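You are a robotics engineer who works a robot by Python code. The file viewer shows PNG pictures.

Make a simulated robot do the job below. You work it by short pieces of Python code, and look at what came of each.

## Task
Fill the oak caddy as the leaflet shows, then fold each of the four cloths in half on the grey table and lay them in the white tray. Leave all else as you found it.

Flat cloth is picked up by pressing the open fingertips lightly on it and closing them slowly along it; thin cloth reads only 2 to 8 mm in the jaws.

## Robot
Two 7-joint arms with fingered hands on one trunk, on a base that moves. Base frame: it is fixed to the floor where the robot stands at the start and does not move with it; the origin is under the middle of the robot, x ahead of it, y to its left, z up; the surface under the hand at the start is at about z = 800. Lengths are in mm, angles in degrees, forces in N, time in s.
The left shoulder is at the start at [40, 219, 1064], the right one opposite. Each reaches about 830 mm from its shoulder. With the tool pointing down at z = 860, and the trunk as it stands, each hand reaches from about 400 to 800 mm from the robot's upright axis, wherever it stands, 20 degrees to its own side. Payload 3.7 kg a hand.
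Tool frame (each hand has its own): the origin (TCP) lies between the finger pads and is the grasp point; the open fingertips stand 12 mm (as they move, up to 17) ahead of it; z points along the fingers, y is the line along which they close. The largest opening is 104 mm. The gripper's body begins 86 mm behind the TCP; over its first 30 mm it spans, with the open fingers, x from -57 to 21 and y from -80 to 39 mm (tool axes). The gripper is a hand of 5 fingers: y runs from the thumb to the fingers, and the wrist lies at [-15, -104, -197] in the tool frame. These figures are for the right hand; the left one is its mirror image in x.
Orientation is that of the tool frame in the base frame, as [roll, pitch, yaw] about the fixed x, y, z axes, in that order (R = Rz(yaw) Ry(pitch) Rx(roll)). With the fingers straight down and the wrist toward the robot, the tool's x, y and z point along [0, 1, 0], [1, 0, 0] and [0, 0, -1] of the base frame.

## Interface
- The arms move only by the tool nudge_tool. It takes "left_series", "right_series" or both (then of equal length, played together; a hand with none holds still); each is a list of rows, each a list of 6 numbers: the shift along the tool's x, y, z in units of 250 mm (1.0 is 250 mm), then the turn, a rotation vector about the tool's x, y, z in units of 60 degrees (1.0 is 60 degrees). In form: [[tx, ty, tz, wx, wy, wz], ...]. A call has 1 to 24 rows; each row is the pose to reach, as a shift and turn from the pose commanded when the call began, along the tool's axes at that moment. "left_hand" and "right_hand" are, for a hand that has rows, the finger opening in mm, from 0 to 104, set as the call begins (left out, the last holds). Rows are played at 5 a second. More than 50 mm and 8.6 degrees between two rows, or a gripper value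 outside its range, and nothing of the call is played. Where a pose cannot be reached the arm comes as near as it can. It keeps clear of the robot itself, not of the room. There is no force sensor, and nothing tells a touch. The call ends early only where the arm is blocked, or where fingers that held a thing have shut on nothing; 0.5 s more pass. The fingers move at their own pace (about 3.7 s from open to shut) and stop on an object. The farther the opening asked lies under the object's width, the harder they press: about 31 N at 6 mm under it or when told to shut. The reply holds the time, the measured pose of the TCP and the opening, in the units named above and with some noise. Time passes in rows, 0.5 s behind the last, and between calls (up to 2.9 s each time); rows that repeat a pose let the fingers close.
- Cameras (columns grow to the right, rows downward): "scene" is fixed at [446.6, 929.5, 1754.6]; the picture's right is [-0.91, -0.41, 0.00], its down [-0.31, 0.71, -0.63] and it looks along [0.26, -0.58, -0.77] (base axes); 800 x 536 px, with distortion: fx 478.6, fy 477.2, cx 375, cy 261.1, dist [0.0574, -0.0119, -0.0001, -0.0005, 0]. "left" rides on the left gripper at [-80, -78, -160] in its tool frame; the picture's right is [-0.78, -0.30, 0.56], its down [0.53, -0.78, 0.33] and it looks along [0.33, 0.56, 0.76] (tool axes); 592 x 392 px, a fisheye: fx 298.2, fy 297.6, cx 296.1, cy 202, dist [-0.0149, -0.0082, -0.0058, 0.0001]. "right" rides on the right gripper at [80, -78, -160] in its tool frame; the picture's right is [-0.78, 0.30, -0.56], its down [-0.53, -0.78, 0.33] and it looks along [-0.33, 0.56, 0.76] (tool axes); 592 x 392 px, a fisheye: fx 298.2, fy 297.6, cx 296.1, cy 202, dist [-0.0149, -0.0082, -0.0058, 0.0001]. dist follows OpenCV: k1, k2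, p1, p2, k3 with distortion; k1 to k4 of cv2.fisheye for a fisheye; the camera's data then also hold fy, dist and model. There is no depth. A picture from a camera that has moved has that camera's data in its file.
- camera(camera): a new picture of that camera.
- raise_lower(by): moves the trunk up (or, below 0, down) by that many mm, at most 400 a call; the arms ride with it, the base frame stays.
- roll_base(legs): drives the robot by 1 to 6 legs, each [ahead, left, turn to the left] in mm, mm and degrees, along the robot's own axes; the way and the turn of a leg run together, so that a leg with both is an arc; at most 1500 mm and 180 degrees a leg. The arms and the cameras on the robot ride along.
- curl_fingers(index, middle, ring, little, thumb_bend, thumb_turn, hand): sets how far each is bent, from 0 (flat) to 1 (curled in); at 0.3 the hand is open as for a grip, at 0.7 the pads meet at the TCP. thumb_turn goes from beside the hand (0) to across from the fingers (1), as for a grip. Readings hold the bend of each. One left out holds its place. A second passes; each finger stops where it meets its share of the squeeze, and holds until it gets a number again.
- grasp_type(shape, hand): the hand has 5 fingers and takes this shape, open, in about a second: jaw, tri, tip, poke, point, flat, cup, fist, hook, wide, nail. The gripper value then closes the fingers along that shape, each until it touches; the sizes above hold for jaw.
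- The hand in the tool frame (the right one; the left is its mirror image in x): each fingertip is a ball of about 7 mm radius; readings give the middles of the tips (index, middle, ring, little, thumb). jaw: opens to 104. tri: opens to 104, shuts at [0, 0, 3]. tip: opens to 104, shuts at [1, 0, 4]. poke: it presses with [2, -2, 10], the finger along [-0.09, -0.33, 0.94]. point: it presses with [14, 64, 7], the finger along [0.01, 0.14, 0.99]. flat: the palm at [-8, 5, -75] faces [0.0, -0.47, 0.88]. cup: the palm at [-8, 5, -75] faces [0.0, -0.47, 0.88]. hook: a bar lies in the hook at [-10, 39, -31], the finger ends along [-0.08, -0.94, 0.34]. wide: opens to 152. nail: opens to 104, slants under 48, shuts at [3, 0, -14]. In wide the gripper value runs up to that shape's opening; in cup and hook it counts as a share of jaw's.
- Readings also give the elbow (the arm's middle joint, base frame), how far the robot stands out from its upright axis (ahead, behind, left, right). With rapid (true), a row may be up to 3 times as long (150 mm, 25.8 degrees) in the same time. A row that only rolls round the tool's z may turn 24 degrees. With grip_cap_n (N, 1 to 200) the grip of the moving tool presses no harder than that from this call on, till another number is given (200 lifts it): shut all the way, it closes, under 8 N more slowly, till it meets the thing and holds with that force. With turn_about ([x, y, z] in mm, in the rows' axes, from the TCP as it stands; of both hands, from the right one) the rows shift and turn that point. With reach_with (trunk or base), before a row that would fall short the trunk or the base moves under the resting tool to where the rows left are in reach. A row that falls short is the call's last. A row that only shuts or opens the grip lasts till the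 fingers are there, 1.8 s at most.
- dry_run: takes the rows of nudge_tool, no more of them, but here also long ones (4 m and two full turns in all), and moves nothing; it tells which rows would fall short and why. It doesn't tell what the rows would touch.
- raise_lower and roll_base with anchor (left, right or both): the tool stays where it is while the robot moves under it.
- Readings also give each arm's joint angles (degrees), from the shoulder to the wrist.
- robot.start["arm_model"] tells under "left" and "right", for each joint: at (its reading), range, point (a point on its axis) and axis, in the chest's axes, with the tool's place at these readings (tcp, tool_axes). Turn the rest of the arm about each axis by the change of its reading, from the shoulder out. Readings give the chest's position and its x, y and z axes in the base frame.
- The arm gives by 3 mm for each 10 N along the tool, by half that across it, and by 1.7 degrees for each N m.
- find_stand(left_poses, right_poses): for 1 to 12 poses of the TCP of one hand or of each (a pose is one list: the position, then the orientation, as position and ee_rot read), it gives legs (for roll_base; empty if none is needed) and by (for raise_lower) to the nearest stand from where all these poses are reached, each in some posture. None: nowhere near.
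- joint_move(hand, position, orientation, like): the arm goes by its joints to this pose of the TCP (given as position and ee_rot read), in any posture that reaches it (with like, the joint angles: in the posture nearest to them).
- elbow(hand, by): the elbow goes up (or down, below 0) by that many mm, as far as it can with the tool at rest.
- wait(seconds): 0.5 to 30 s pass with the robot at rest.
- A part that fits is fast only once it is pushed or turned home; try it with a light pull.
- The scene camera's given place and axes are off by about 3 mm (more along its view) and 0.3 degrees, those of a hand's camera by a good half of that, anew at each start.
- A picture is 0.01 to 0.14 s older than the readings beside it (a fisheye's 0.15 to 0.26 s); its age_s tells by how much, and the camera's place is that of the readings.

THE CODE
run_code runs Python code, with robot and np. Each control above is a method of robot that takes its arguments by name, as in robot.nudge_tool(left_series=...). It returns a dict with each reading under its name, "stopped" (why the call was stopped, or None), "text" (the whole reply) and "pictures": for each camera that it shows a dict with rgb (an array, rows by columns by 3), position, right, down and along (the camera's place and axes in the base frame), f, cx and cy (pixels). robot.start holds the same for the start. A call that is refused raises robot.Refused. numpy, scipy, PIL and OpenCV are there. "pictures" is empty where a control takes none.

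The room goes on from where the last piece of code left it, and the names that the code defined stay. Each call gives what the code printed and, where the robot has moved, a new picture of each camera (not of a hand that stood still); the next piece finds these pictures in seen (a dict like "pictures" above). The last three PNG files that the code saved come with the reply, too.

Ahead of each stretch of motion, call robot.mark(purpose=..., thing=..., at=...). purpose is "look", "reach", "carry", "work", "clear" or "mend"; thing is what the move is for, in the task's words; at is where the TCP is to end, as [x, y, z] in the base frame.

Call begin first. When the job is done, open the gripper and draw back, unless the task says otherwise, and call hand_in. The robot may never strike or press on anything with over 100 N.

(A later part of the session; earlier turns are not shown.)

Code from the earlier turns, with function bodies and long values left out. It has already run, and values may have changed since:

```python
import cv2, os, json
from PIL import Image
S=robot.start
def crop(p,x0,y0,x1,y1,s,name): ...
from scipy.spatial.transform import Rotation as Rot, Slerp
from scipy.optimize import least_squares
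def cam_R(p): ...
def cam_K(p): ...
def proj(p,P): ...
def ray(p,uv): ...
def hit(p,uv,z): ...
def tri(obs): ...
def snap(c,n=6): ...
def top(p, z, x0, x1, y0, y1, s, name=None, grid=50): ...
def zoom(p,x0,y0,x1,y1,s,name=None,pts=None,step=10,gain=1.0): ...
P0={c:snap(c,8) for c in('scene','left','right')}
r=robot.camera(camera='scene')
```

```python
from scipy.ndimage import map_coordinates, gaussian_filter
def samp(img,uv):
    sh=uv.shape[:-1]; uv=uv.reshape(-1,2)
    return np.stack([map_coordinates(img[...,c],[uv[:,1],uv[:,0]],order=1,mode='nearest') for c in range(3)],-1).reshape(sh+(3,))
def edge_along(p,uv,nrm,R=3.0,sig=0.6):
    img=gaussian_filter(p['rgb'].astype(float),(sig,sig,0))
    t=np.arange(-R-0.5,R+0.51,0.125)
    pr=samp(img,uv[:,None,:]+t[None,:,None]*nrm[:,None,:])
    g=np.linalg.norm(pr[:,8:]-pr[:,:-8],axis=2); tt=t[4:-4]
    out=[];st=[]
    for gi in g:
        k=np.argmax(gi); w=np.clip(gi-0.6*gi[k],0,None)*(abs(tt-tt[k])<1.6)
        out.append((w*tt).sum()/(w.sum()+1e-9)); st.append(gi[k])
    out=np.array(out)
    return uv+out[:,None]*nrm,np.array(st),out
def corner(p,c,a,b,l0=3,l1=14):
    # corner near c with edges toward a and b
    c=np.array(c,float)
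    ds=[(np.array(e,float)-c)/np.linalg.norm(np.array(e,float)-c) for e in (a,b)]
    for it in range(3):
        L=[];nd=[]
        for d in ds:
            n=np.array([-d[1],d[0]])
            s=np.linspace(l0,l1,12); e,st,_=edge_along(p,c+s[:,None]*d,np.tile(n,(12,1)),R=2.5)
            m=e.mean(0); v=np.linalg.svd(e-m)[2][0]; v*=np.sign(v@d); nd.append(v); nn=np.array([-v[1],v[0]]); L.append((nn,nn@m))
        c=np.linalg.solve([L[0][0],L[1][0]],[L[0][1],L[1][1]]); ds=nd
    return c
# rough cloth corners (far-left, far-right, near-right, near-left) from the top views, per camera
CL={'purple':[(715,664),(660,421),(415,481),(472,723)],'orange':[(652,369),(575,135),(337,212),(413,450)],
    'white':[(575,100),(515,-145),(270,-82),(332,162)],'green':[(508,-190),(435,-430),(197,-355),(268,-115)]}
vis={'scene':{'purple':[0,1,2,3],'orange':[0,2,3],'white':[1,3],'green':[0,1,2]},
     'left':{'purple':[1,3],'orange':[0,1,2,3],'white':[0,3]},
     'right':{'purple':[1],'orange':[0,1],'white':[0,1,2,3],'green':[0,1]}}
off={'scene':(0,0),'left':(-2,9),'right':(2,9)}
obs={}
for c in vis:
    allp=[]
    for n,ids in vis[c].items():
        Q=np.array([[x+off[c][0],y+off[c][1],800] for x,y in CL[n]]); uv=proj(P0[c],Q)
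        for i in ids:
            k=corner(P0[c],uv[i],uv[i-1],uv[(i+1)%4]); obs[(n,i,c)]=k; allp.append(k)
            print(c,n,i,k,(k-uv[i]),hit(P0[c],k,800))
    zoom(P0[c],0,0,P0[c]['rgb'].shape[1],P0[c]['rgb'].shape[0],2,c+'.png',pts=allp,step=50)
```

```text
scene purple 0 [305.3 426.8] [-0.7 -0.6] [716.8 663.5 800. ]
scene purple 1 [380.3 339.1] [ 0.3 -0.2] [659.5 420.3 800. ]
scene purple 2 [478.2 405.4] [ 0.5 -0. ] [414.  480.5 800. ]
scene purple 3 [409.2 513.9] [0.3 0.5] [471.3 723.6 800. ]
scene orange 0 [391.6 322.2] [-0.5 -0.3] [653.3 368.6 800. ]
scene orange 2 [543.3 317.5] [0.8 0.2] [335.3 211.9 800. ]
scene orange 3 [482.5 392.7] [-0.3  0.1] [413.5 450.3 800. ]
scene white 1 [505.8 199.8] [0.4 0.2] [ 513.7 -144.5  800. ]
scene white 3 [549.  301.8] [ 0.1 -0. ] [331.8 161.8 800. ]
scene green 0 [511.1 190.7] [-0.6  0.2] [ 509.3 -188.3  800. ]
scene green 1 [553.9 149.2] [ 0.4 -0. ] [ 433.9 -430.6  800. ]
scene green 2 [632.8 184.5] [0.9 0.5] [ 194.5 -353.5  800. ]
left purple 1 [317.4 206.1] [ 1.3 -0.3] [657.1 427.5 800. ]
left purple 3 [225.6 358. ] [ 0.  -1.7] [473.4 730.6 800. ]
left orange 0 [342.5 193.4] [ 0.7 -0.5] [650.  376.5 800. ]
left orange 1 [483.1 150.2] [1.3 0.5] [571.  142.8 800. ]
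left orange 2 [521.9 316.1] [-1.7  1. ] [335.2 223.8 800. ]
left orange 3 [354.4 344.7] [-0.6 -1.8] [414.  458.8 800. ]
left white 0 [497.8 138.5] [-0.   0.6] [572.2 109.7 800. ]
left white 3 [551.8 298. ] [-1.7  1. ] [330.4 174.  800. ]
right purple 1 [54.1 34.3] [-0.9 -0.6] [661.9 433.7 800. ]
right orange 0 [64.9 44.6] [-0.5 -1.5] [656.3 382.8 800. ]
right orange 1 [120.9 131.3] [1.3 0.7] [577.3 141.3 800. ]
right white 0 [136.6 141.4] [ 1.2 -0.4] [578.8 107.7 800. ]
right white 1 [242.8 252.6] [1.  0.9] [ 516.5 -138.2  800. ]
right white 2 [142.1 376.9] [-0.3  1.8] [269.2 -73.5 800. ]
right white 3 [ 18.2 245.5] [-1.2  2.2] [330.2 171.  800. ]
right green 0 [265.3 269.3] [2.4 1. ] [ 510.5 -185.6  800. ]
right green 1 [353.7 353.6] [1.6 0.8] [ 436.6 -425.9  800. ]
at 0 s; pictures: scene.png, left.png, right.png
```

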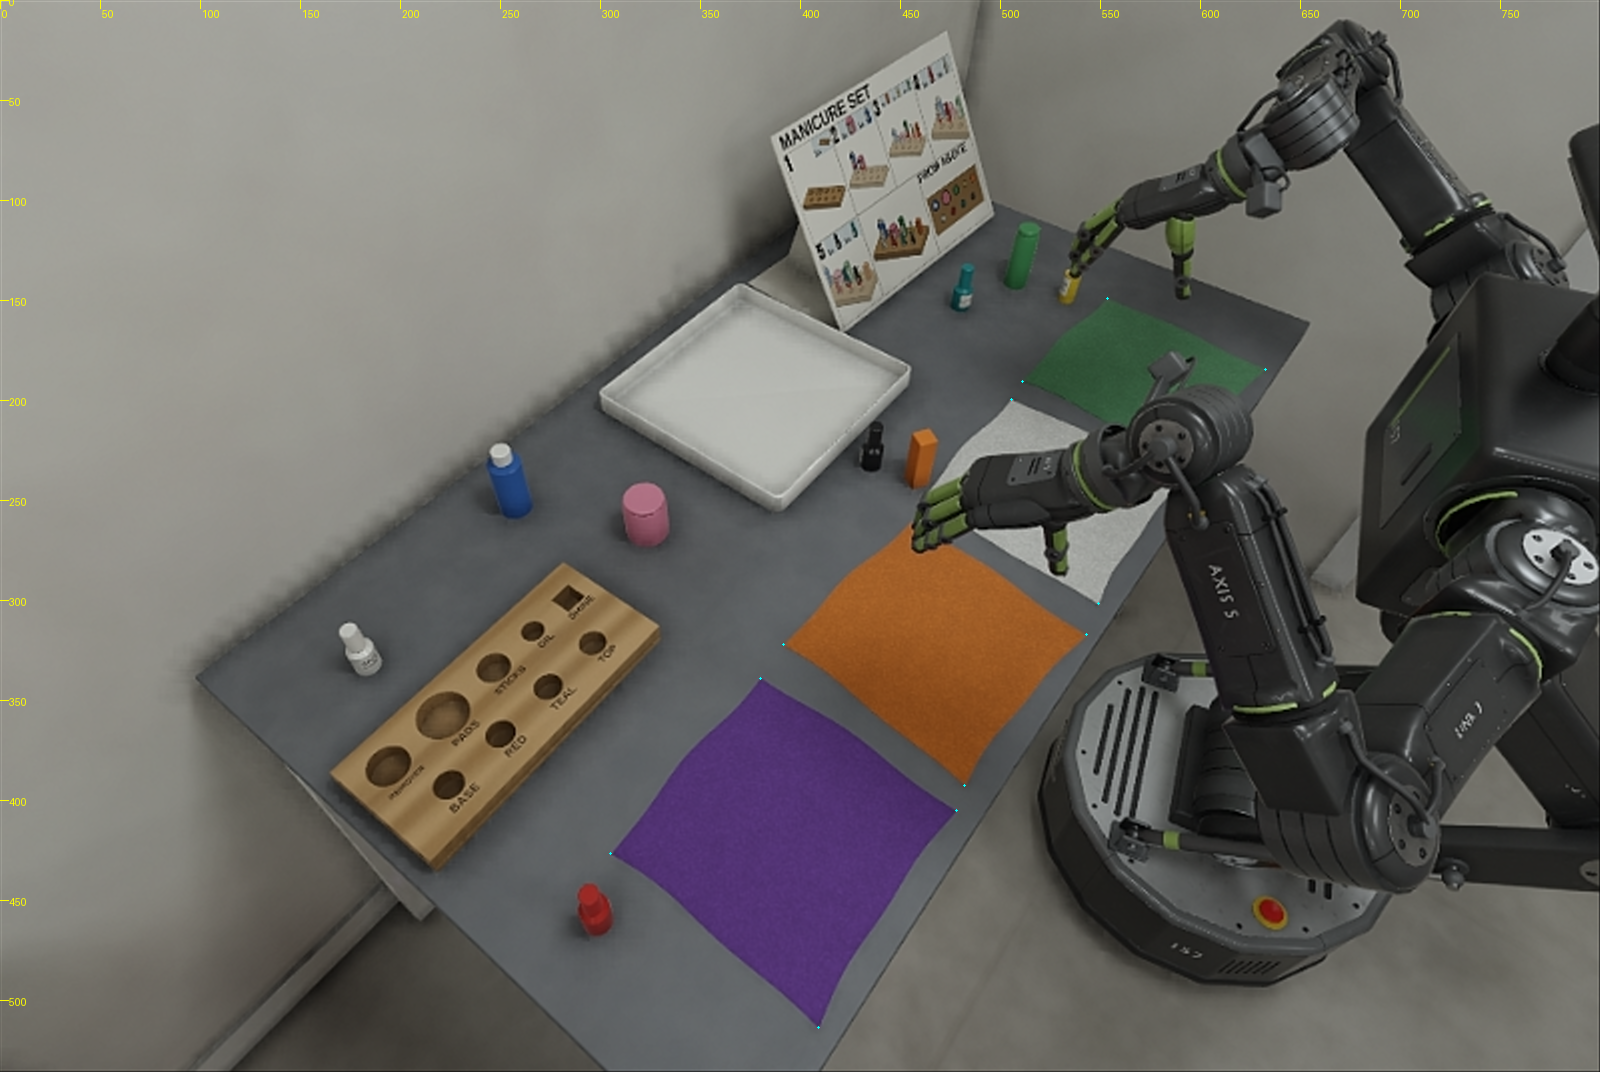

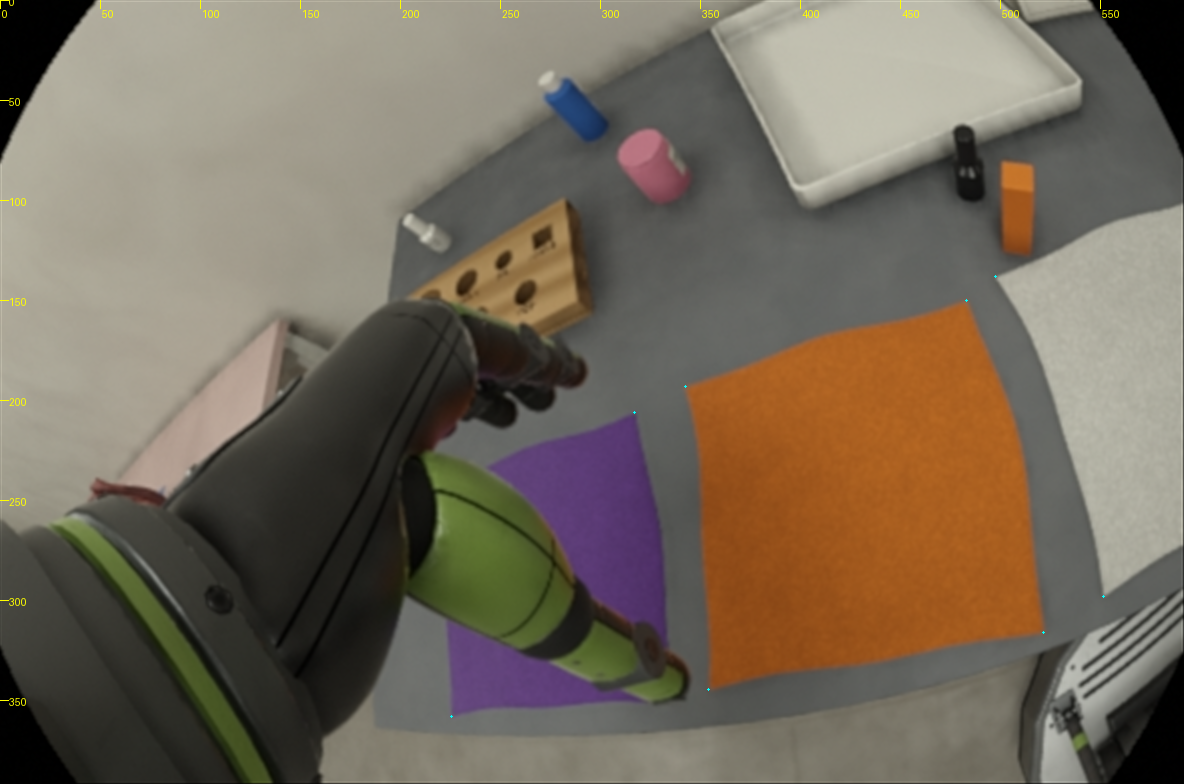

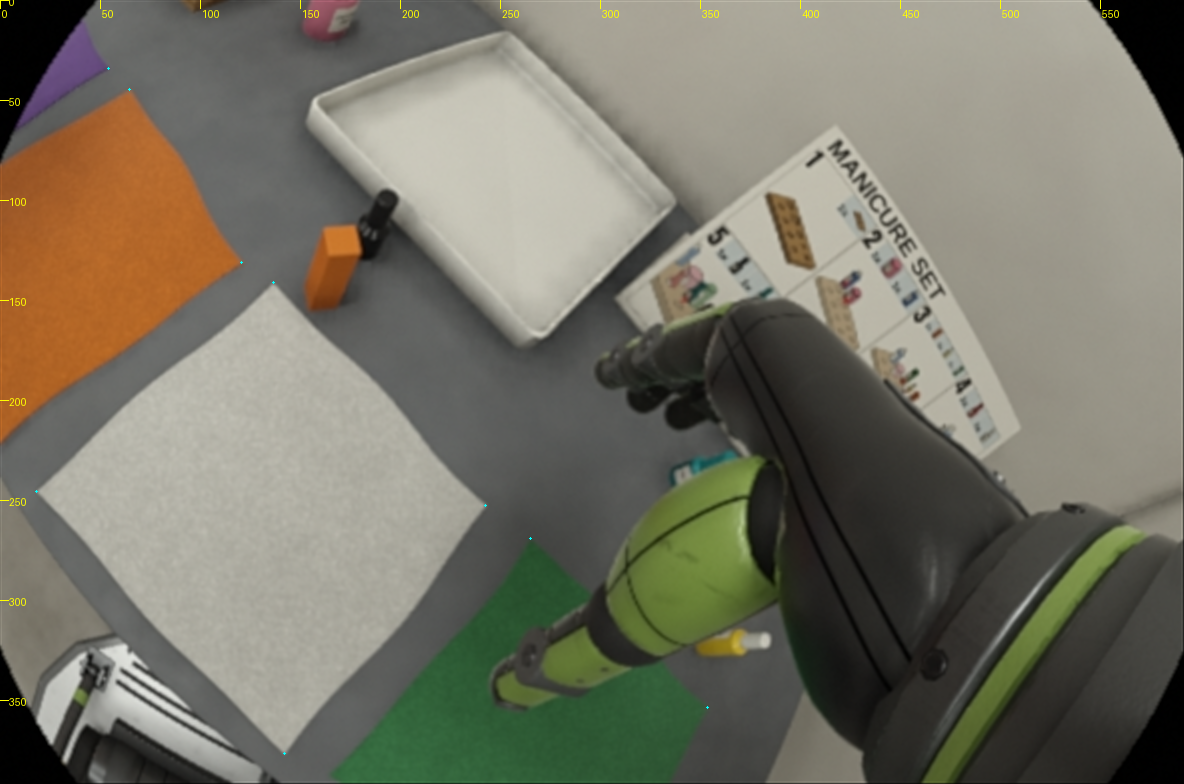

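```python
man={'cadFR':{'scene':(281.5,280.8),'left':(282.2,98.5)},'cadNR':{'scene':(329.8,312.7),'left':(288.7,149.8)},
'hoil':{'scene':(266.3,315.4),'left':(251.7,129.7)},'hst':{'scene':(246.7,333.7),'left':(233.0,141.2)},
'htop':{'scene':(296.2,321.4),'left':(262.5,146.0)},'hsq':{'scene':(284.0,299.0),'left':(271.0,118.3)},
'pink':{'scene':(321.7,248.7),'left':(319.5,73.5)},'blue':{'scene':(249.9,224.9),'left':(272.9,39.1)},
'white':{'scene':(174.3,314.8),'left':(204.0,109.7)},'orng':{'scene':(462.2,218.2),'left':(509,88.7),'right':(171,120.5)}}
def adj(p,dp,dr):
    q=dict(p); Rm=Rot.from_rotvec(np.radians(dr)).as_matrix(); M=cam_R(p)@Rm.T
    q['position']=p['position']+dp; q['right'],q['down'],q['along']=M; return q
keys=sorted({(n,i) for n,i,c in obs if sum((n,i,k) in obs for k in vis)>1})
cams=['scene','left','right']
def unpack(x):
    C={c:adj(P0[c],x[6*i:6*i+3],x[6*i+3:6*i+6]) for i,c in enumerate(cams)}
    return C,x[18],x[19],x[20:20+2*len(keys)].reshape(-1,2),x[20+2*len(keys):].reshape(-1,3)
def res(x):
    C,zt,zc,K,M=unpack(x); r=[]
    r+=list(x[0:3]/3)+list(x[3:6]/0.25)+list(x[6:9]/3)+list(x[9:12]/0.35)+list(x[12:15]/3)+list(x[15:18]/0.35)
    for k,xy in zip(keys,K):
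        for c in cams:
            if k+(c,) in obs: r+=list((proj(C[c],[*xy,zt])[0]-obs[k+(c,)])/0.5)
    for (n,o),X in zip(man.items(),M):
        for c,uv in o.items(): r+=list((proj(C[c],X)[0]-uv)/0.35)
        if n[0] in 'ch': r.append((X[2]-zc)/0.1)
    return np.array(r)
x0=np.r_[np.zeros(18),800,830,np.array([CL[n][i] for n,i in keys]).ravel(),np.array([tri([(P0[c],uv) for c,uv in o.items()])[0] for o in man.values()]).ravel()]
sol=least_squares(res,x0); C0,zt,zc,K_,M_=unpack(sol.x)
cov=np.linalg.inv(sol.jac.T@sol.jac)
print(np.round(sol.x[:18].reshape(3,6),2).tolist()); print('zt',zt,np.sqrt(cov[18,18]),'zc',zc,'rms',np.sqrt(np.mean(sol.fun**2)))
for n,X in zip(man,M_): print(n,X)
print(np.round(sol.fun,1))
```

```text
[[1.03, 1.39, -1.45, 0.06, 0.08, -0.03], [-2.03, -2.05, 5.35, -0.31, -0.3, 0.34], [0.99, 0.66, -3.91, -0.02, 0.12, -0.2]]
zt 803.2160561582577 3.1006835093664 zc 832.1170439903899 rms 0.4191014570826373
cadFR [931.7 390.4 832.1]
cadNR [784.5 424.3 832.1]
hoil [912.  489.  832.1]
hst [925.4 547.1 832.1]
htop [842.3 475.8 832.1]
hsq [899.  433.9 832.1]
pink [874.5 287.1 867.1]
blue [1046.9  321.7  909.6]
white [1069.5  587.8  875.9]
orng [589.4  66.3 883.9]
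[ 0.3  0.5 -0.5  0.3  0.3 -0.1 -0.7 -0.7  1.8 -0.9 -0.9  1.   0.3  0.2 -1.3 -0.   0.3 -0.6  1.  -1.3 -0.4 -0.6 -0.4  0.1  0.1  0.3 -0.2  0.2 -0.1
 -0.1  0.1  0.5 -0.   0.1  0.1  0.  -0.2  0.2  0.2  0.1 -0.  -0.2 -0.1  0.1 -0.1 -0.1  0.2  0.2 -0.1 -0.3 -0.1 -0.1 -0.1  0.2 -0.2  0.3  0.3  0.2
 -0.3 -0.3 -0.2  0.2  0.5  0.2 -0.1 -0.2  0.1 -0.1 -0.1 -0.3 -0.   0.3 -0.  -0.4 -0.7  0.1  0.7  0.  -0.  -0.3 -0.1  0.2 -0.   0.   0.  -0.  -0.
 -0.  -0.1 -0.2  0.1  0.2  0.  -0.2 -0.3  0.1  0.4  0.   0.   0.2 -0.  -0.1  0.1  0.8 -0.1 -0.9  0.1  0.5 -0.1 -0.6  0.3  1.2  0.1 -0.7  0.  -0. ]
at 0 s; pictures: none, as the robot has not moved
```

```python
SC_dp,SC_dr=sol.x[0:3].copy(),sol.x[3:6].copy()
def scene(n=6): return adj(snap('scene',n),SC_dp,SC_dr)
S0=C0['scene']; ZT=803.0; ZC=832.1
def circ(c,r,a): return np.c_[c[0]+r*np.cos(a),c[1]+r*np.sin(a),np.full(len(a),c[2])]
def fit_hole(p,c,r,z,R=2.5,arc=None,fixr=False,it=3):
    a=np.linspace(0,2*np.pi,48,endpoint=False) if arc is None else np.radians(np.linspace(arc[0],arc[1],36))
    c=np.array(c[:2],float)
    for k in range(it):
        uv=proj(p,circ([*c,z],r,a)); t=proj(p,circ([*c,z],r,a+0.01))-uv; t/=np.linalg.norm(t,axis=1)[:,None]
        e,st,o=edge_along(p,uv,np.c_[t[:,1],-t[:,0]],R=R if k==0 else min(R,1.8))
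        W=hit(p,e,z)[:,:2]
        s=least_squares(lambda x:np.linalg.norm(W-x[:2],axis=1)-(r if fixr else x[2]),[*c,r],loss='soft_l1',f_scale=0.3)
        c=s.x[:2]; r=r if fixr else s.x[2]
    return c,r,np.std(s.fun),e
Hpx={'blue':((194,383),22),'pink':((221.3,357.3),28),'green':((246.7,333.7),18),'yellow':((266.3,315.4),13),
     'white':((224.2,392),16),'red':((250,366.6),16),'teal':((274,343),16),'black':((296.2,321.4),16)}
HOLE={};pts=[]
for n,(uv,r) in Hpx.items():
    c,r,sd,e=fit_hole(S0,hit(S0,uv,ZC),r,ZC); HOLE[n]=(c,r); pts+=list(e); print(n,c,'dia %.1f sd %.2f'%(2*r,sd))
sq=[(284.2,292.1),(292.2,297.9),(283.8,305.6),(275.8,299.5)]
sq=[corner(S0,sq[i],sq[i-1],sq[(i+1)%4],2,7.5) for i in range(4)]; W=hit(S0,sq,ZC); print(W, np.linalg.norm(W-np.roll(W,1,0),axis=1), W.mean(0))
dd=W-np.roll(W,1,0); print(np.degrees(np.arctan2(dd[:,1],dd[:,0])))
cc=[(281.5,280.8),(329.8,312.7),(214.8,431.5),(164.3,386)]
cc=[corner(S0,cc[i],cc[i-1],cc[(i+1)%4],4,40) for i in range(4)]; CW=hit(S0,cc,ZC); dd=CW-np.roll(CW,1,0); print(CW,np.linalg.norm(dd,axis=1),np.degrees(np.arctan2(dd[:,1],dd[:,0])))
zoom(S0,155,270,340,440,6.5,'a.png',pts=pts+sq+cc)
zoom(S0,275,430,320,480,16,'b.png',step=5)
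zoom(P0['right'],320,210,410,340,8,'c.png')
```

```text
blue [958.3 686.5] dia 44.0 sd 0.21
pink [941.9 616.9] dia 55.8 sd 0.22
green [925.7 547.1] dia 36.8 sd 0.24
yellow [912.3 489.1] dia 25.9 sd 0.28
white [890.3 679. ] dia 31.1 sd 0.17
red [874.3 611.3] dia 30.9 sd 0.24
teal [858.6 543.5] dia 31.1 sd 0.24
black [842.6 475.7] dia 30.6 sd 0.27
[[909.6 417.4 832.1]
 [882.7 423.6 832.1]
 [889.4 450.2 832.1]
 [915.2 444.2 832.1]] [27.3 27.6 27.5 26.4] [899.2 433.9 832.1]
[-101.7  167.    75.8  -13.2]
[[ 931.9  390.6  832.1]
 [ 784.5  425.   832.1]
 [ 861.   750.7  832.1]
 [1007.5  716.   832.1]] [334.1 151.4 334.6 150.6] [-103.1  166.8   76.8  -13.3]
at 0 s; pictures: a.png, b.png, c.png
```

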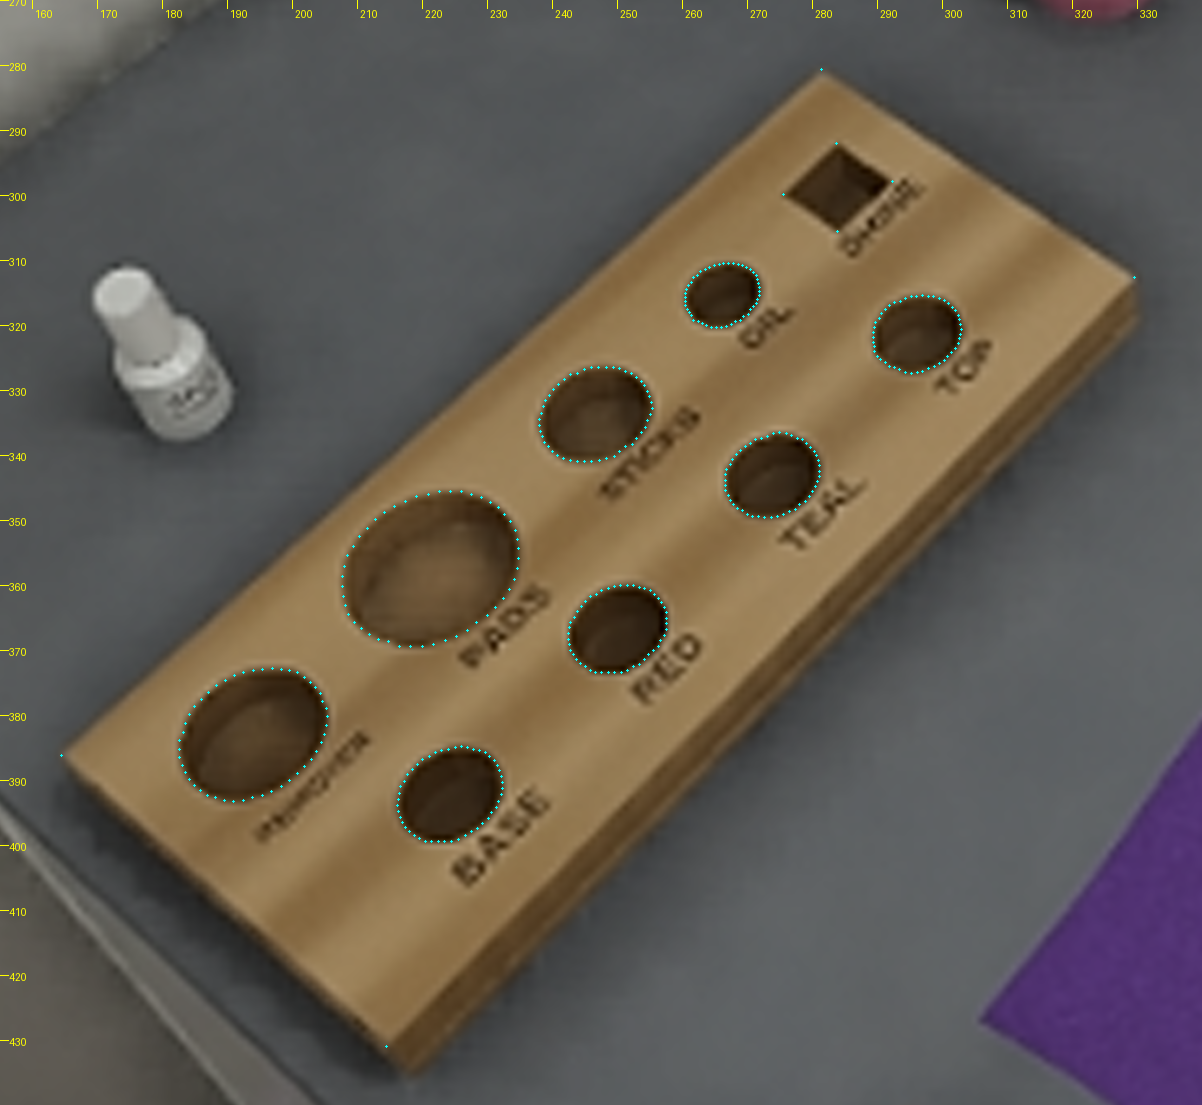

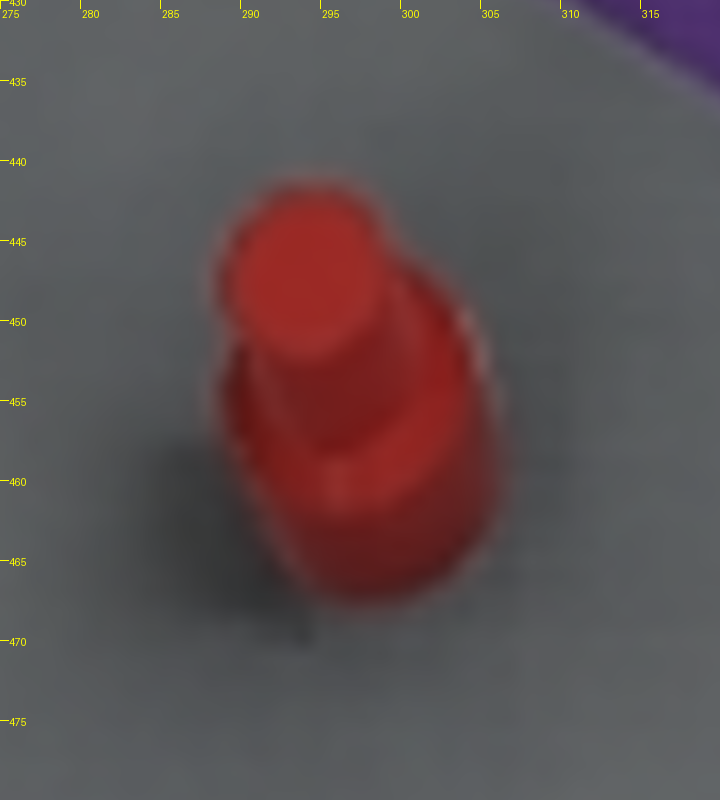

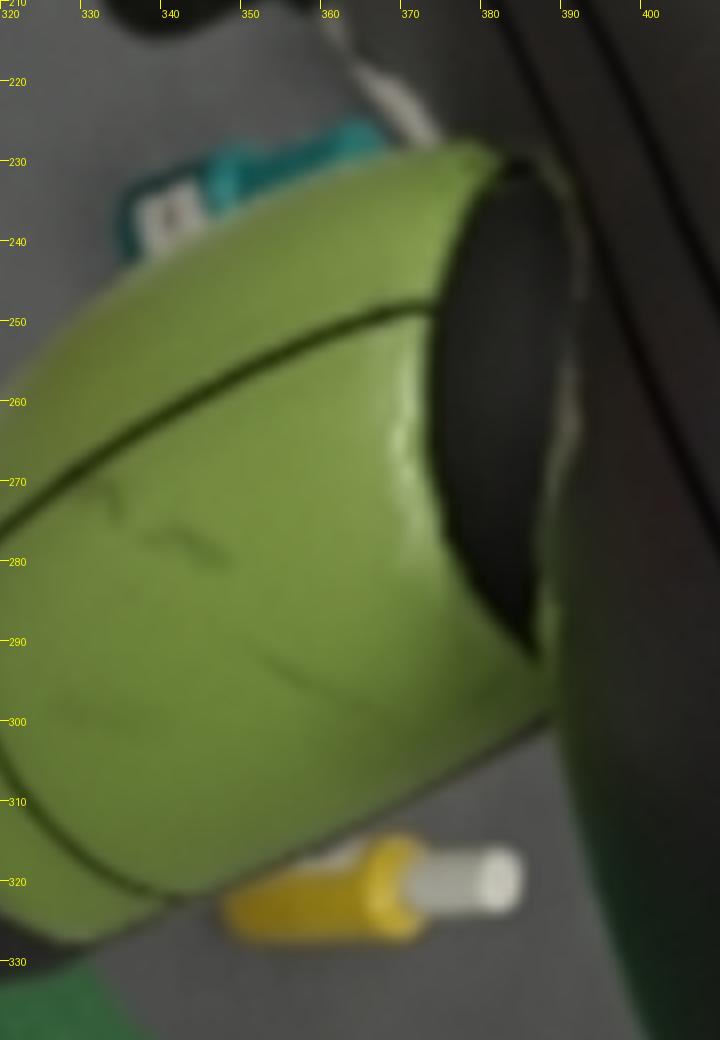

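```python
AA=np.linspace(0,2*np.pi,60,endpoint=False)
def basis(ax):
    ax=np.array(ax,float)/np.linalg.norm(ax); e1=np.cross([0,1.,0] if abs(ax[1])<.9 else [1.,0,0],ax); e1/=np.linalg.norm(e1); return e1,np.cross(ax,e1),ax
def hulls(p,base,ax,parts,yaw=None):
    e1,e2,ax=basis(ax); out=[]
    for z0,z1,r in parts:
        if yaw is None: ring=r*(np.cos(AA)[:,None]*e1+np.sin(AA)[:,None]*e2)
        else:
            a=np.radians(yaw+45+90*np.arange(4)); ring=r*2**.5*(np.cos(a)[:,None]*e1+np.sin(a)[:,None]*e2)
        uv=proj(p,np.r_[base+z0*ax+ring,base+z1*ax+ring])
        idx=cv2.convexHull(uv.astype(np.float32),returnPoints=False).ravel(); out.append(uv[idx])
    return out
def sd_poly(H,q):
    a=H; b=np.roll(H,-1,0); d=b-a; L=(d*d).sum(1)+1e-12
    w=q[:,None,:]-a[None]; t=np.clip((w*d).sum(2)/L,0,1); dist=np.linalg.norm(w-t[...,None]*d,axis=2).min(1)
    cr=d[None,:,0]*w[...,1]-d[None,:,1]*w[...,0]; ar=np.sign((a[:,0]*b[:,1]-a[:,1]*b[:,0]).sum())
    return np.where((cr*ar>=-1e-7).all(1),-dist,dist)
def sd_un(Hs,q): return np.min([sd_poly(H,q) for H in Hs],0)
def outline(Hs,step=1.0):
    P=[];N=[]
    for H in Hs:
        Hc=np.r_[H,H[:1]]; s=np.r_[0,np.cumsum(np.linalg.norm(np.diff(Hc,axis=0),axis=1))]; t=np.arange(0,s[-1],step)
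        f=lambda t:np.c_[np.interp(t%s[-1],s,Hc[:,0]),np.interp(t%s[-1],s,Hc[:,1])]
        q=f(t); d=f(t+.3)-f(t-.3); d/=np.linalg.norm(d,axis=1)[:,None]; n=np.c_[d[:,1],-d[:,0]]
        n*=np.sign(((q-H.mean(0))*n).sum(1))[:,None]
        k=sd_un(Hs,q+n*1.0)>0.8; P.append(q[k]);N.append(n[k])
    return np.concatenate(P),np.concatenate(N)
def fit_obj(views,f,x0,prior=None,it=4,R=2.5,minst=6,masks=None):
    # f(x)->(base,axis,parts,yaw)
    x=np.array(x0,float)
    for k in range(it):
        E=[]
        for j,p in enumerate(views):
            q,n=outline(hulls(p,*f(x))); 
            if masks and masks[j] is not None: m=masks[j](q); q,n=q[m],n[m]
            e,st,o=edge_along(p,q,n,R=R if k<2 else 1.5); E.append(e[st>minst])
        def rr(x):
            r=[sd_un(hulls(p,*f(x)),e)/0.3 for p,e in zip(views,E)]
            if prior is not None: r.append(prior(x))
            return np.concatenate(r)
        s=least_squares(rr,x,loss='cauchy',f_scale=1.0,diff_step=None,x_scale=1.0,max_nfev=25); x=s.x
    return x,E,np.median(abs(s.fun))*.3
UP=np.array([0,0,1.])
def two(x): return np.array([x[0],x[1],ZT]),UP,[(0,x[3],x[2]),(x[3],x[5],x[4])],None
def one(x): return np.array([x[0],x[1],ZT]),UP,[(0,x[3],x[2])],None
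def box(x): return np.array([x[0],x[1],ZT]),UP,[(0,x[3],x[2])],x[4]
OBJ={}
init={'pink':(one,[874.5,287.1,26,64],['scene','left']),'blue':(two,[1046.9,321.7,20,88,11,106],['scene','left']),
'white':(two,[1069.5,587.8,14,38,8.5,73],['scene','left']),'red':(two,[699,722,14,38,8.5,73],['scene']),
'black':(two,[654,61,14,38,8.5,73],['scene','left']),'teal':(two,[641,-317,14,38,8.5,73],['scene']),
'green':(one,[578,-405,16.5,110],['scene']),'orange':(box,[589.4,66.3,12,81,40],['scene','left','right'])}
ims=[]
for n,(f,x0,cs) in init.items():
    x,E,m=fit_obj([C0[c] for c in cs],f,x0); OBJ[n]=x; print(n,x,'%.2f'%m)
    for c,e in zip(cs,E):
        q,_=outline(hulls(C0[c],*f(x))); u,v=q.mean(0)
        ims.append(zoom(C0[c],u-26,v-28,u+26,v+28,5,pts=q,step=0))
def sheet(ims,cols,name):
    w=max(i.width for i in ims);h=max(i.height for i in ims); I=Image.new('RGB',(w*cols,h*((len(ims)+cols-1)//cols)))
    for k,i in enumerate(ims): I.paste(i,(k%cols*w,k//cols*h))
    I.save(name)
sheet(ims,5,'a.png')
print(tri([(C0['scene'],(533,149)),(C0['right'],(352,323.5))]), hit(C0['scene'],(533,149),ZT+1))
```

```text
pink [875.7 287.5  25.9  62.6] 0.24
blue [1047.8  321.3   19.8   82.9   11.1  106.8] 0.11
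white [1070.1  588.6   13.6   38.2    9.2   73.6] 0.23
red [694.9 727.   13.7  39.1   9.2  73.2] 0.07
black [653.7  64.3  13.   34.7   8.5  73.5] 0.14
teal [ 639.9 -310.9   14.    32.3    8.8   71.9] 0.12
green [ 575.7 -400.6   16.2  110. ] 0.13
orange [589.4  66.7  12.   82.9  42.9] 0.13
(array([ 491.9, -397.5,  800.4]), [array([0.1, 0.3]), array([ 0.5, -0.3])]) [ 492.5 -393.8  804. ]
at 0 s; pictures: a.png
```

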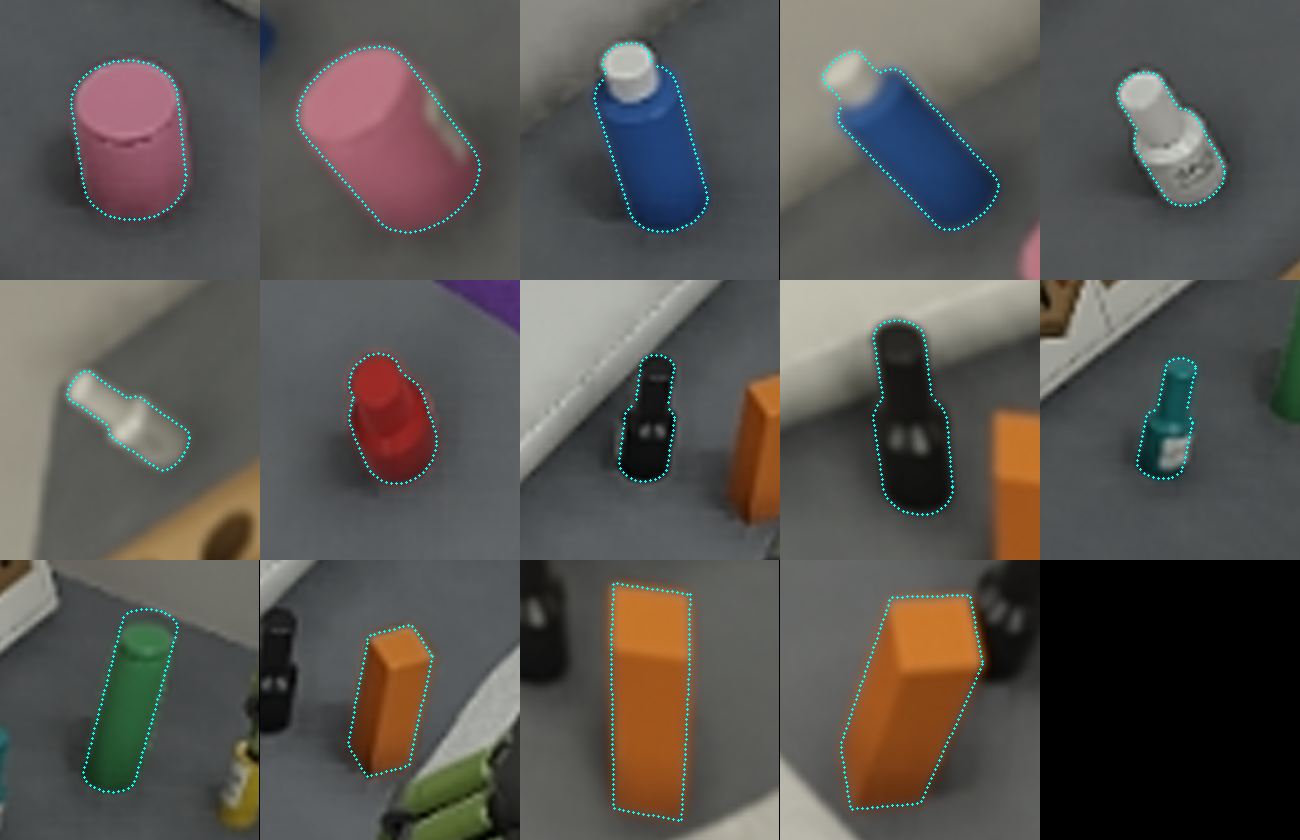

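```python
AM=S['arm_model']
def Rv(ax,a):
    return Rot.from_rotvec(np.array(ax)/np.linalg.norm(ax)*a).as_matrix()
def _rod(k,a):
    K=np.array([[0,-k[2],k[1]],[k[2],0,-k[0]],[-k[1],k[0],0]]); return np.eye(3)+np.sin(a)*K+(1-np.cos(a))*K@K
MD={h:dict(at=np.array(AM[h]['at']),pt=np.array(AM[h]['point']),ax=np.array([np.array(a)/np.linalg.norm(a) for a in AM[h]['axis']]),tcp=np.array(AM[h]['tcp']),R=np.array(AM[h]['tool_axes']).T,rg=np.array(AM[h]['range'])) for h in AM}
def fk(h,q):
    m=MD[h]; R=np.eye(3); t=np.zeros(3); pts=[];axs=[]
    for i in range(7):
        p=R@m['pt'][i]+t; a=R@m['ax'][i]; pts.append(p); axs.append(a)
        Ri=_rod(a,np.radians(q[i]-m['at'][i])); R=Ri@R; t=Ri@(t-p)+p
    return R@m['tcp']+t,R@m['R'],np.array(pts),np.array(axs)
def ik(h,p,R,q0,n=80,pull=0.15):
    m=MD[h]; q=np.array(q0,float); lo,hi=m['rg'][:,0]+1,m['rg'][:,1]-1; mid=(lo+hi)/2; half=(hi-lo)/2
    for i in range(n):
        P,Rr,pts,axs=fk(h,q); e=np.r_[p-P,300*Rot.from_matrix(R@Rr.T).as_rotvec()]
        J=np.r_[np.cross(axs,P-pts).T,300*axs.T]
        Jp=J.T@np.linalg.inv(J@J.T+100*np.eye(6)); dq=Jp@e
        if i<n-15:
            u=(q-mid)/half; g=-pull*np.sign(u)*abs(u)**5/half*60; dq+=(np.eye(7)-np.linalg.pinv(J)@J)@g
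        dq=np.degrees(dq); dq*=min(1,15/(abs(dq).max()+1e-9)); q=np.clip(q+dq,lo,hi)
    P,Rr,pts,axs=fk(h,q)
    return q,np.linalg.norm(p-P),np.degrees(Rot.from_matrix(R@Rr.T).magnitude()),min((q-lo).min(),(hi-q).min()),pts
for h in MD:
    P,Rr,pts,axs=fk(h,MD[h]['at']); print(h,Rr.round(2).tolist(),np.linalg.norm(np.diff(pts,axis=0),axis=1), Rr.T@(pts[5]-P), Rr.T@axs[6])
a=np.linspace(0,2*np.pi,90)
pts=list(proj(S0,circ([0,0,250],300,a)))+list(proj(S0,circ([0,0,40],300,a)))
zoom(S0,480,100,800,536,2.6,'a.png',pts=pts,step=20,gain=1.4)
for uv in [(678,297),(688,218),(737,138)]: print(uv,[hit(S0,uv,z) for z in (850,900,1000,1100,1200)])
T0=hit(S0,[(98,339),(655,161.5),(410,536),(304,536)],ZT); print(T0)
e=T0[1]-T0[2]; print(np.degrees(np.arctan2(e[1],e[0]))+90)
```

```text
left [[0.0, 1.0, -0.01], [1.0, -0.0, 0.01], [0.01, -0.01, -1.0]] [ 68.5  95.2 222.9  95.8 199.1  55. ] [  15.  -104.5 -197.3] [ 0.  -0.6 -0.8]
right [[-0.0, 1.0, 0.01], [1.0, 0.0, 0.0], [0.0, 0.01, -1.0]] [ 68.5  95.1 223.   95.8 199.1  54.9] [ -15.  -104.4 -197.2] [0.  0.6 0.8]
(678, 297) [array([ 79. ,  75.6, 850. ]), array([ 99.4, 123. , 900. ]), array([ 140.2,  217.7, 1000. ]), array([ 181. ,  312.4, 1100. ]), array([ 221.8,  407.1, 1200. ])]
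(688, 218) [array([  67.9, -200.8,  850. ]), array([  88.9, -138.2,  900. ]), array([ 131. ,  -12.9, 1000. ]), array([ 173. ,  112.4, 1100. ]), array([ 215.1,  237.7, 1200. ])]
(737, 138) [array([ -47. , -613.6,  850. ]), array([ -19.6, -528.1,  900. ]), array([  35.1, -357.1, 1000. ]), array([  89.9, -186.1, 1100. ]), array([ 144.7,  -15.1, 1200. ])]
[[1232.6  676.8  803. ]
 [ 145.9 -477.2  803. ]
 [ 457.4  757.9  803. ]
 [ 624.3  831.6  803. ]]
-14.154078257370998
at 0 s; pictures: a.png
```

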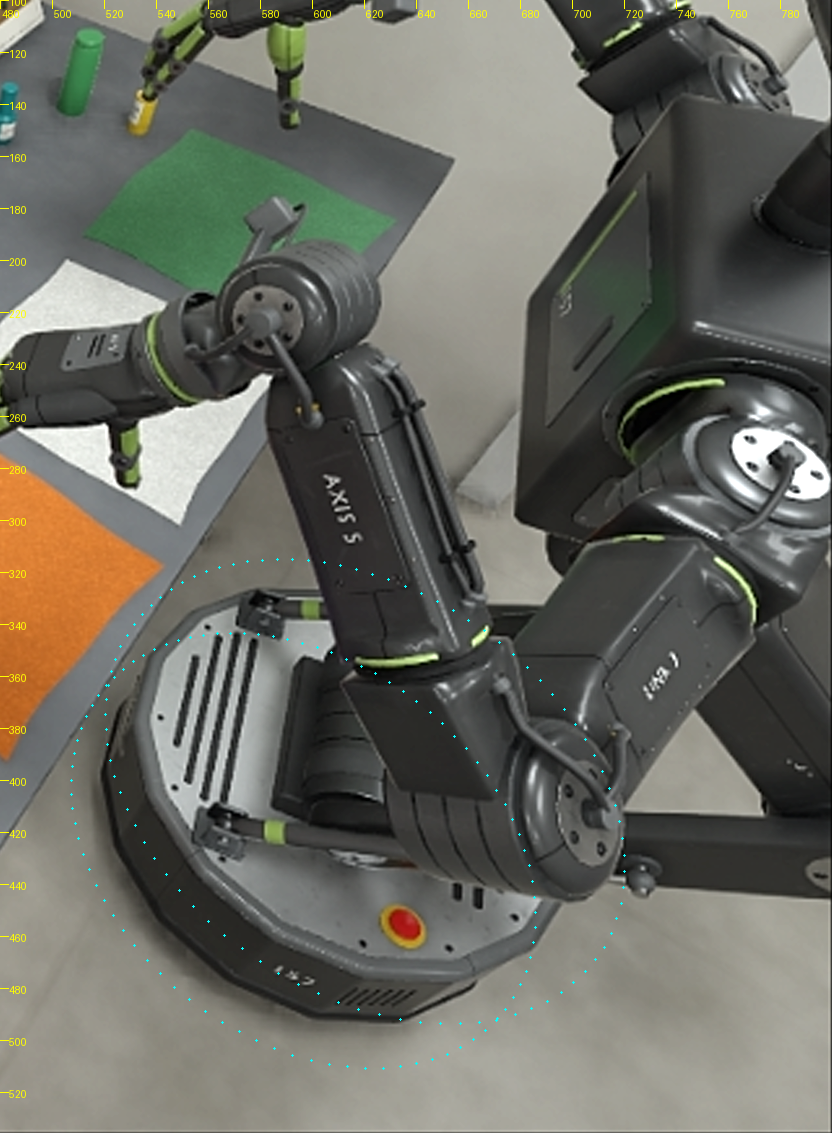

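```python
TH=-14.1
def Rz(a): return Rot.from_euler('z',a,degrees=True).as_matrix()
def Tf(d,l,z=0): return Rz(TH)@np.array([d,l,z],float)
def toT(p): p=np.array(p,float); p=np.r_[p,0][:3] if len(p)==2 else p; return Rz(-TH)@p
def RT(psi,tilt=0,pitch=0): # fingers down, y axis at psi from the table's ahead
    return Rz(TH+psi)@np.array([[0,1,0],[1,0,0],[0,0,-1.]])@Rot.from_euler('y',tilt,degrees=True).as_matrix()@Rot.from_euler('x',pitch,degrees=True).as_matrix()
OBJ['yellow']=np.array([492,-396,11,55,7,80.])
x,E,m=fit_obj([C0['scene']],one,[575.7,-400.6,16.2,101]); OBJ['green']=x; print(x)
HOLE['orange']=(np.array([899.2,433.9]),13.6)
for n in OBJ: print(n,toT(OBJ[n][:2])[:2],toT(HOLE[n][0])[:2])
def chk(h,stand,p,R,q0=None,cz=1063):
    d,l,hd=stand; Rb=Rz(TH+hd); o=Tf(d,l,cz)
    return ik(h,Rb.T@(p-o),Rb.T@R,MD[h]['at'] if q0 is None else q0)
def show(h,stand,items,cz=1063):
    for n,p,psi in items:
        q,ep,er,mg,pts=chk(h,stand,p,RT(psi) if np.isscalar(psi) else psi,cz=cz)
        el=toT(Rz(TH+stand[2])@pts[3]+Tf(stand[0],stand[1],cz))
        print('  %-10s'%n,psi if np.isscalar(psi) else '','err %.0f %.0f mg %.0f'%(ep,er,mg),q.round(0),'elb',el.round(0))
PO=lambda n,z:np.r_[OBJ[n][:2],ZT+z]
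PH=lambda n,z:np.r_[HOLE[n][0],ZT+z]
for cz in (1063,1130):
  for st in [(110,500,-35)]:
    print(st,cz)
    show('left',st,[('pink',PO('pink',45),-10),('pinkH',PH('pink',55),20),('blue',PO('blue',95),-5),('blueH',PH('blue',105),30),('orange',PO('orange',68),-33),('orangeH',PH('orange',78),1),
      ('greenH',PH('green',95),0),('red',PO('red',62),30),('redH',PH('red',70),60),('white',PO('white',62),15),('whiteH',PH('white',70),60),('black',PO('black',62),-45),('blackH',PH('black',70),60),('tealH',PH('teal',70),60)],cz)
  for st in [(110,600,20),(110,560,35)]:
    print(st)
    show('right',st,[('yellowH',PH('yellow',78),0),('yellowH',PH('yellow',78),25),('greenH',PH('green',95),0),('tealH',PH('teal',70),-25)],cz)
```

```text
[ 575.6 -400.7   16.2  100.1]
pink [779.3 492.2] [763.3 827.8]
blue [938.  566.9] [762.1 899.3]
white [894.4 831.5] [698.  875.4]
red [496.8 874.4] [699.1 805.9]
black [618.4 221.6] [701.3 666.7]
teal [ 696.4 -145.6] [700.3 736.3]
green [ 655.9 -248.4] [764.5 756.1]
orange [555.4 208.3] [766.4 639.9]
yellow [ 573.6 -264.2] [765.6 696.6]
(110, 500, -35) 1063
  pink       -10 err 0 0 mg 39 [ 74.  63. -72.  97.  51. -75.  61.] elb [ 553.  789. 1025.]
  pinkH      20 err 0 0 mg 42 [ 66. 104. -74. 101.  62. -61.  62.] elb [ 403.  942. 1093.]
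  blue       -5 err 0 0 mg 45 [ 83.  50. -65.  48.  57. -68.  27.] elb [ 577.  722. 1045.]
  blueH      30 err 0 0 mg 38 [ 71. 108. -70.  93.  66. -69.  57.] elb [ 385.  950. 1096.]
  orange     -33 err 0 0 mg 30 [ 90.  20. -89.  98.  54. -84.  81.] elb [ 568.  556. 1065.]
  orangeH    1 err 0 0 mg 36 [ 71.  85. -67. 107.  58. -75.  61.] elb [ 485.  887. 1056.]
  greenH     0 err 0 0 mg 40 [ 69. 101. -67. 103.  70. -63.  44.] elb [ 417.  935. 1087.]
  red        30 err 43 6 mg 0 [ 80. 146. -90. 143.  57. -62.  67.] elb [ 175.  957. 1108.]
  redH       60 err 0 0 mg 16 [ 61.  99. -64. 112.  58. -98. 108.] elb [ 427.  930. 1089.]
  white      15 err 0 0 mg 53 [ 71.  81. -66.  60.  65. -61.  34.] elb [ 501.  871. 1049.]
  whiteH     60 err 0 0 mg 27 [ 60. 108. -68. 108.  60. -87. 100.] elb [ 387.  947. 1112.]
  black      -45 err 0 0 mg 39 [ 82.  28. -80.  92.  54. -75.  55.] elb [ 577.  597. 1030.]
  blackH     60 err 0 0 mg 1 [  94.   77.  -93.  112.   61. -113.  124.] elb [ 517.  852. 1069.]
  tealH      60 err 0 0 mg 5 [  74.   88.  -72.  113.   57. -109.  114.] elb [ 473.  898. 1062.]
(110, 600, 20)
  yellowH    0 err 0 0 mg 37 [ 93.  22. -92.  71.  58. -77.  73.] elb [ 539.  415. 1079.]
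  yellowH    25 err 0 0 mg 48 [ 89.  28. -86.  74.  63. -66.  45.] elb [ 538.  381. 1062.]
  greenH     0 err 0 0 mg 32 [ 94.  10. -92.  58.  59. -78.  71.] elb [ 530.  478. 1086.]
  tealH      -25 err 0 0 mg 22 [  99.    9. -104.   70.   67.  -92.  106.] elb [ 526.  485. 1109.]
(110, 560, 35)
  yellowH    0 err 0 0 mg 32 [ 95.  39. -95.  83.  57. -82.  82.] elb [ 585.  398. 1083.]
  yellowH    25 err 0 0 mg 44 [ 90.  46. -87.  86.  60. -70.  55.] elb [ 583.  361. 1064.]
  greenH     0 err 0 0 mg 31 [ 96.  28. -95.  71.  59. -83.  80.] elb [ 579.  459. 1093.]
  tealH      -25 err 0 0 mg 19 [ 102.   24. -108.   80.   70.  -95.  115.] elb [ 571.  479. 1121.]
(110, 500, -35) 1130
  pink       -10 err 0 0 mg 46 [ 65.  61. -72.  95.  45. -68.  65.] elb [ 549.  787. 1065.]
  pinkH      20 err 0 0 mg 44 [ 60. 102. -81.  99.  56. -51.  71.] elb [ 417.  935. 1156.]
  blue       -5 err 0 0 mg 45 [ 75.  50. -66.  48.  57. -60.  30.] elb [ 574.  724. 1084.]
  blueH      30 err 0 0 mg 39 [ 67. 107. -79.  94.  62. -58.  65.] elb [ 390.  947. 1164.]
  orange     -33 err 0 0 mg 31 [ 79.  20. -88.  96.  43. -83.  81.] elb [ 563.  558. 1074.]
  orangeH    1 err 0 0 mg 37 [ 62.  84. -70. 106.  51. -66.  67.] elb [ 486.  886. 1114.]
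  greenH     0 err 0 0 mg 40 [ 63. 100. -74. 103.  64. -51.  51.] elb [ 422.  933. 1153.]
  red        30 err 0 0 mg 0 [  51.  143. -104.  143.   22.  -41.  109.] elb [ 227.  935. 1278.]
  redH       60 err 0 0 mg 25 [ 59.  97. -74. 111.  54. -89. 115.] elb [ 435.  925. 1147.]
  white      15 err 0 0 mg 55 [ 64.  79. -70.  58.  68. -51.  38.] elb [ 503.  867. 1103.]
  whiteH     60 err 0 0 mg 35 [ 60. 105. -79. 107.  55. -79. 107.] elb [ 400.  942. 1168.]
  black      -45 err 0 0 mg 43 [ 73.  27. -79.  90.  45. -71.  56.] elb [ 569.  599. 1051.]
  blackH     60 err 0 0 mg 8 [  76.   76.  -86.  110.   55. -106.  128.] elb [ 518.  850. 1110.]
  tealH      60 err 0 0 mg 14 [  65.   87.  -76.  112.   53. -100.  121.] elb [ 476.  895. 1120.]
(110, 600, 20)
  yellowH    0 err 0 0 mg 40 [ 85.  22. -92.  71.  51. -74.  76.] elb [ 538.  416. 1104.]
  yellowH    25 err 0 0 mg 50 [ 82.  28. -87.  73.  57. -60.  48.] elb [ 536.  382. 1092.]
  greenH     0 err 0 0 mg 32 [ 87.  10. -91.  58.  53. -74.  74.] elb [ 531.  478. 1112.]
  tealH      -25 err 0 0 mg 24 [  90.    9. -102.   69.   58.  -90.  108.] elb [ 529.  487. 1125.]
(110, 560, 35)
  yellowH    0 err 0 0 mg 36 [ 86.  39. -93.  82.  50. -78.  85.] elb [ 585.  400. 1110.]
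  yellowH    25 err 0 0 mg 50 [ 82.  46. -87.  85.  54. -64.  58.] elb [ 582.  362. 1098.]
  greenH     0 err 0 0 mg 35 [ 88.  28. -94.  71.  53. -79.  83.] elb [ 580.  460. 1119.]
  tealH      -25 err 0 0 mg 21 [  92.   24. -105.   79.   62.  -93.  117.] elb [ 575.  482. 1137.]
at 0 s; pictures: none, as the robot has not moved
```

```python
def best(h,st,p,psis,cz):
    b=(-99,None,None)
    for psi in psis:
        q,ep,er,mg,pts=chk(h,st,p,RT(psi),cz=cz)
        s=min(mg,q[3]-10) if ep<1 and er<.5 else -ep
        if s>b[0]: b=(s,psi,q)
    return b
import time; t=time.time()
L=[('pinkH',PH('pink',55),[10,30]),('blue',PO('blue',95),[-10,10]),('blueH',PH('blue',105),[30,50]),('orange',PO('orange',68),[-33]),('orangeH',PH('orange',78),[1]),
 ('red',PO('red',62),[30,55]),('white',PO('white',62),[20,35]),('whiteH',PH('white',70),[60]),('black',PO('black',62),[-50]),('blackH',PH('black',70),[50])]
Rr_=[('orange',PO('orange',68),[-33]),('orangeH',PH('orange',78),[1]),('yellowH',PH('yellow',78),[25]),('black',PO('black',62),[-33])]
for st in [(130,420,-35),(130,400,-25),(130,440,-28),(130,360,-25)]:
    print(st,[(n,)+tuple(np.round(best('left',st,p,ps,1110)[:2]).astype(int).tolist()) for n,p,ps in L])
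    print('    R',[(n,)+tuple(np.round(best('right',st,p,ps,1110)[:2]).astype(int).tolist()) for n,p,ps in Rr_])
print(time.time()-t)
for st in [(130,520,20),(130,480,25),(130,440,35)]:
    print(st); show('right',st,[('yellowH',PH('yellow',78),20),('tealH',PH('teal',70),-25),('orange',PO('orange',68),-33),('orangeH',PH('orange',78),1),('black',PO('black',62),-33),('blackH',PH('black',70),-25)],1110)
    show('left',st,[('red',PO('red',62),30),('redH',PH('red',70),55),('whiteH',PH('white',70),55),('greenH',PH('green',95),20)],1110)
```

```text
(130, 420, -35) [('pinkH', 37, 30), ('blue', 49, -10), ('blueH', 37, 50), ('orange', 27, -33), ('orangeH', 33, 1), ('red', -8, 55), ('white', 47, 35), ('whiteH', 30, 60), ('black', 34, -50), ('blackH', 20, 50)]
Traceback (most recent call last):
  File "code12", line 15, in <module>
    print('    R',[(n,)+tuple(np.round(best('right',st,p,ps,1110)[:2]).astype(int).tolist()) for n,p,ps in Rr_])
                              ~~~~~~~~^^^^^^^^^^^^^^^^^^^^^^^^^^^^^^^^
TypeError: loop of ufunc does not support argument 0 of type int which has no callable rint method
at 0 s; pictures: none, as the robot has not moved
```

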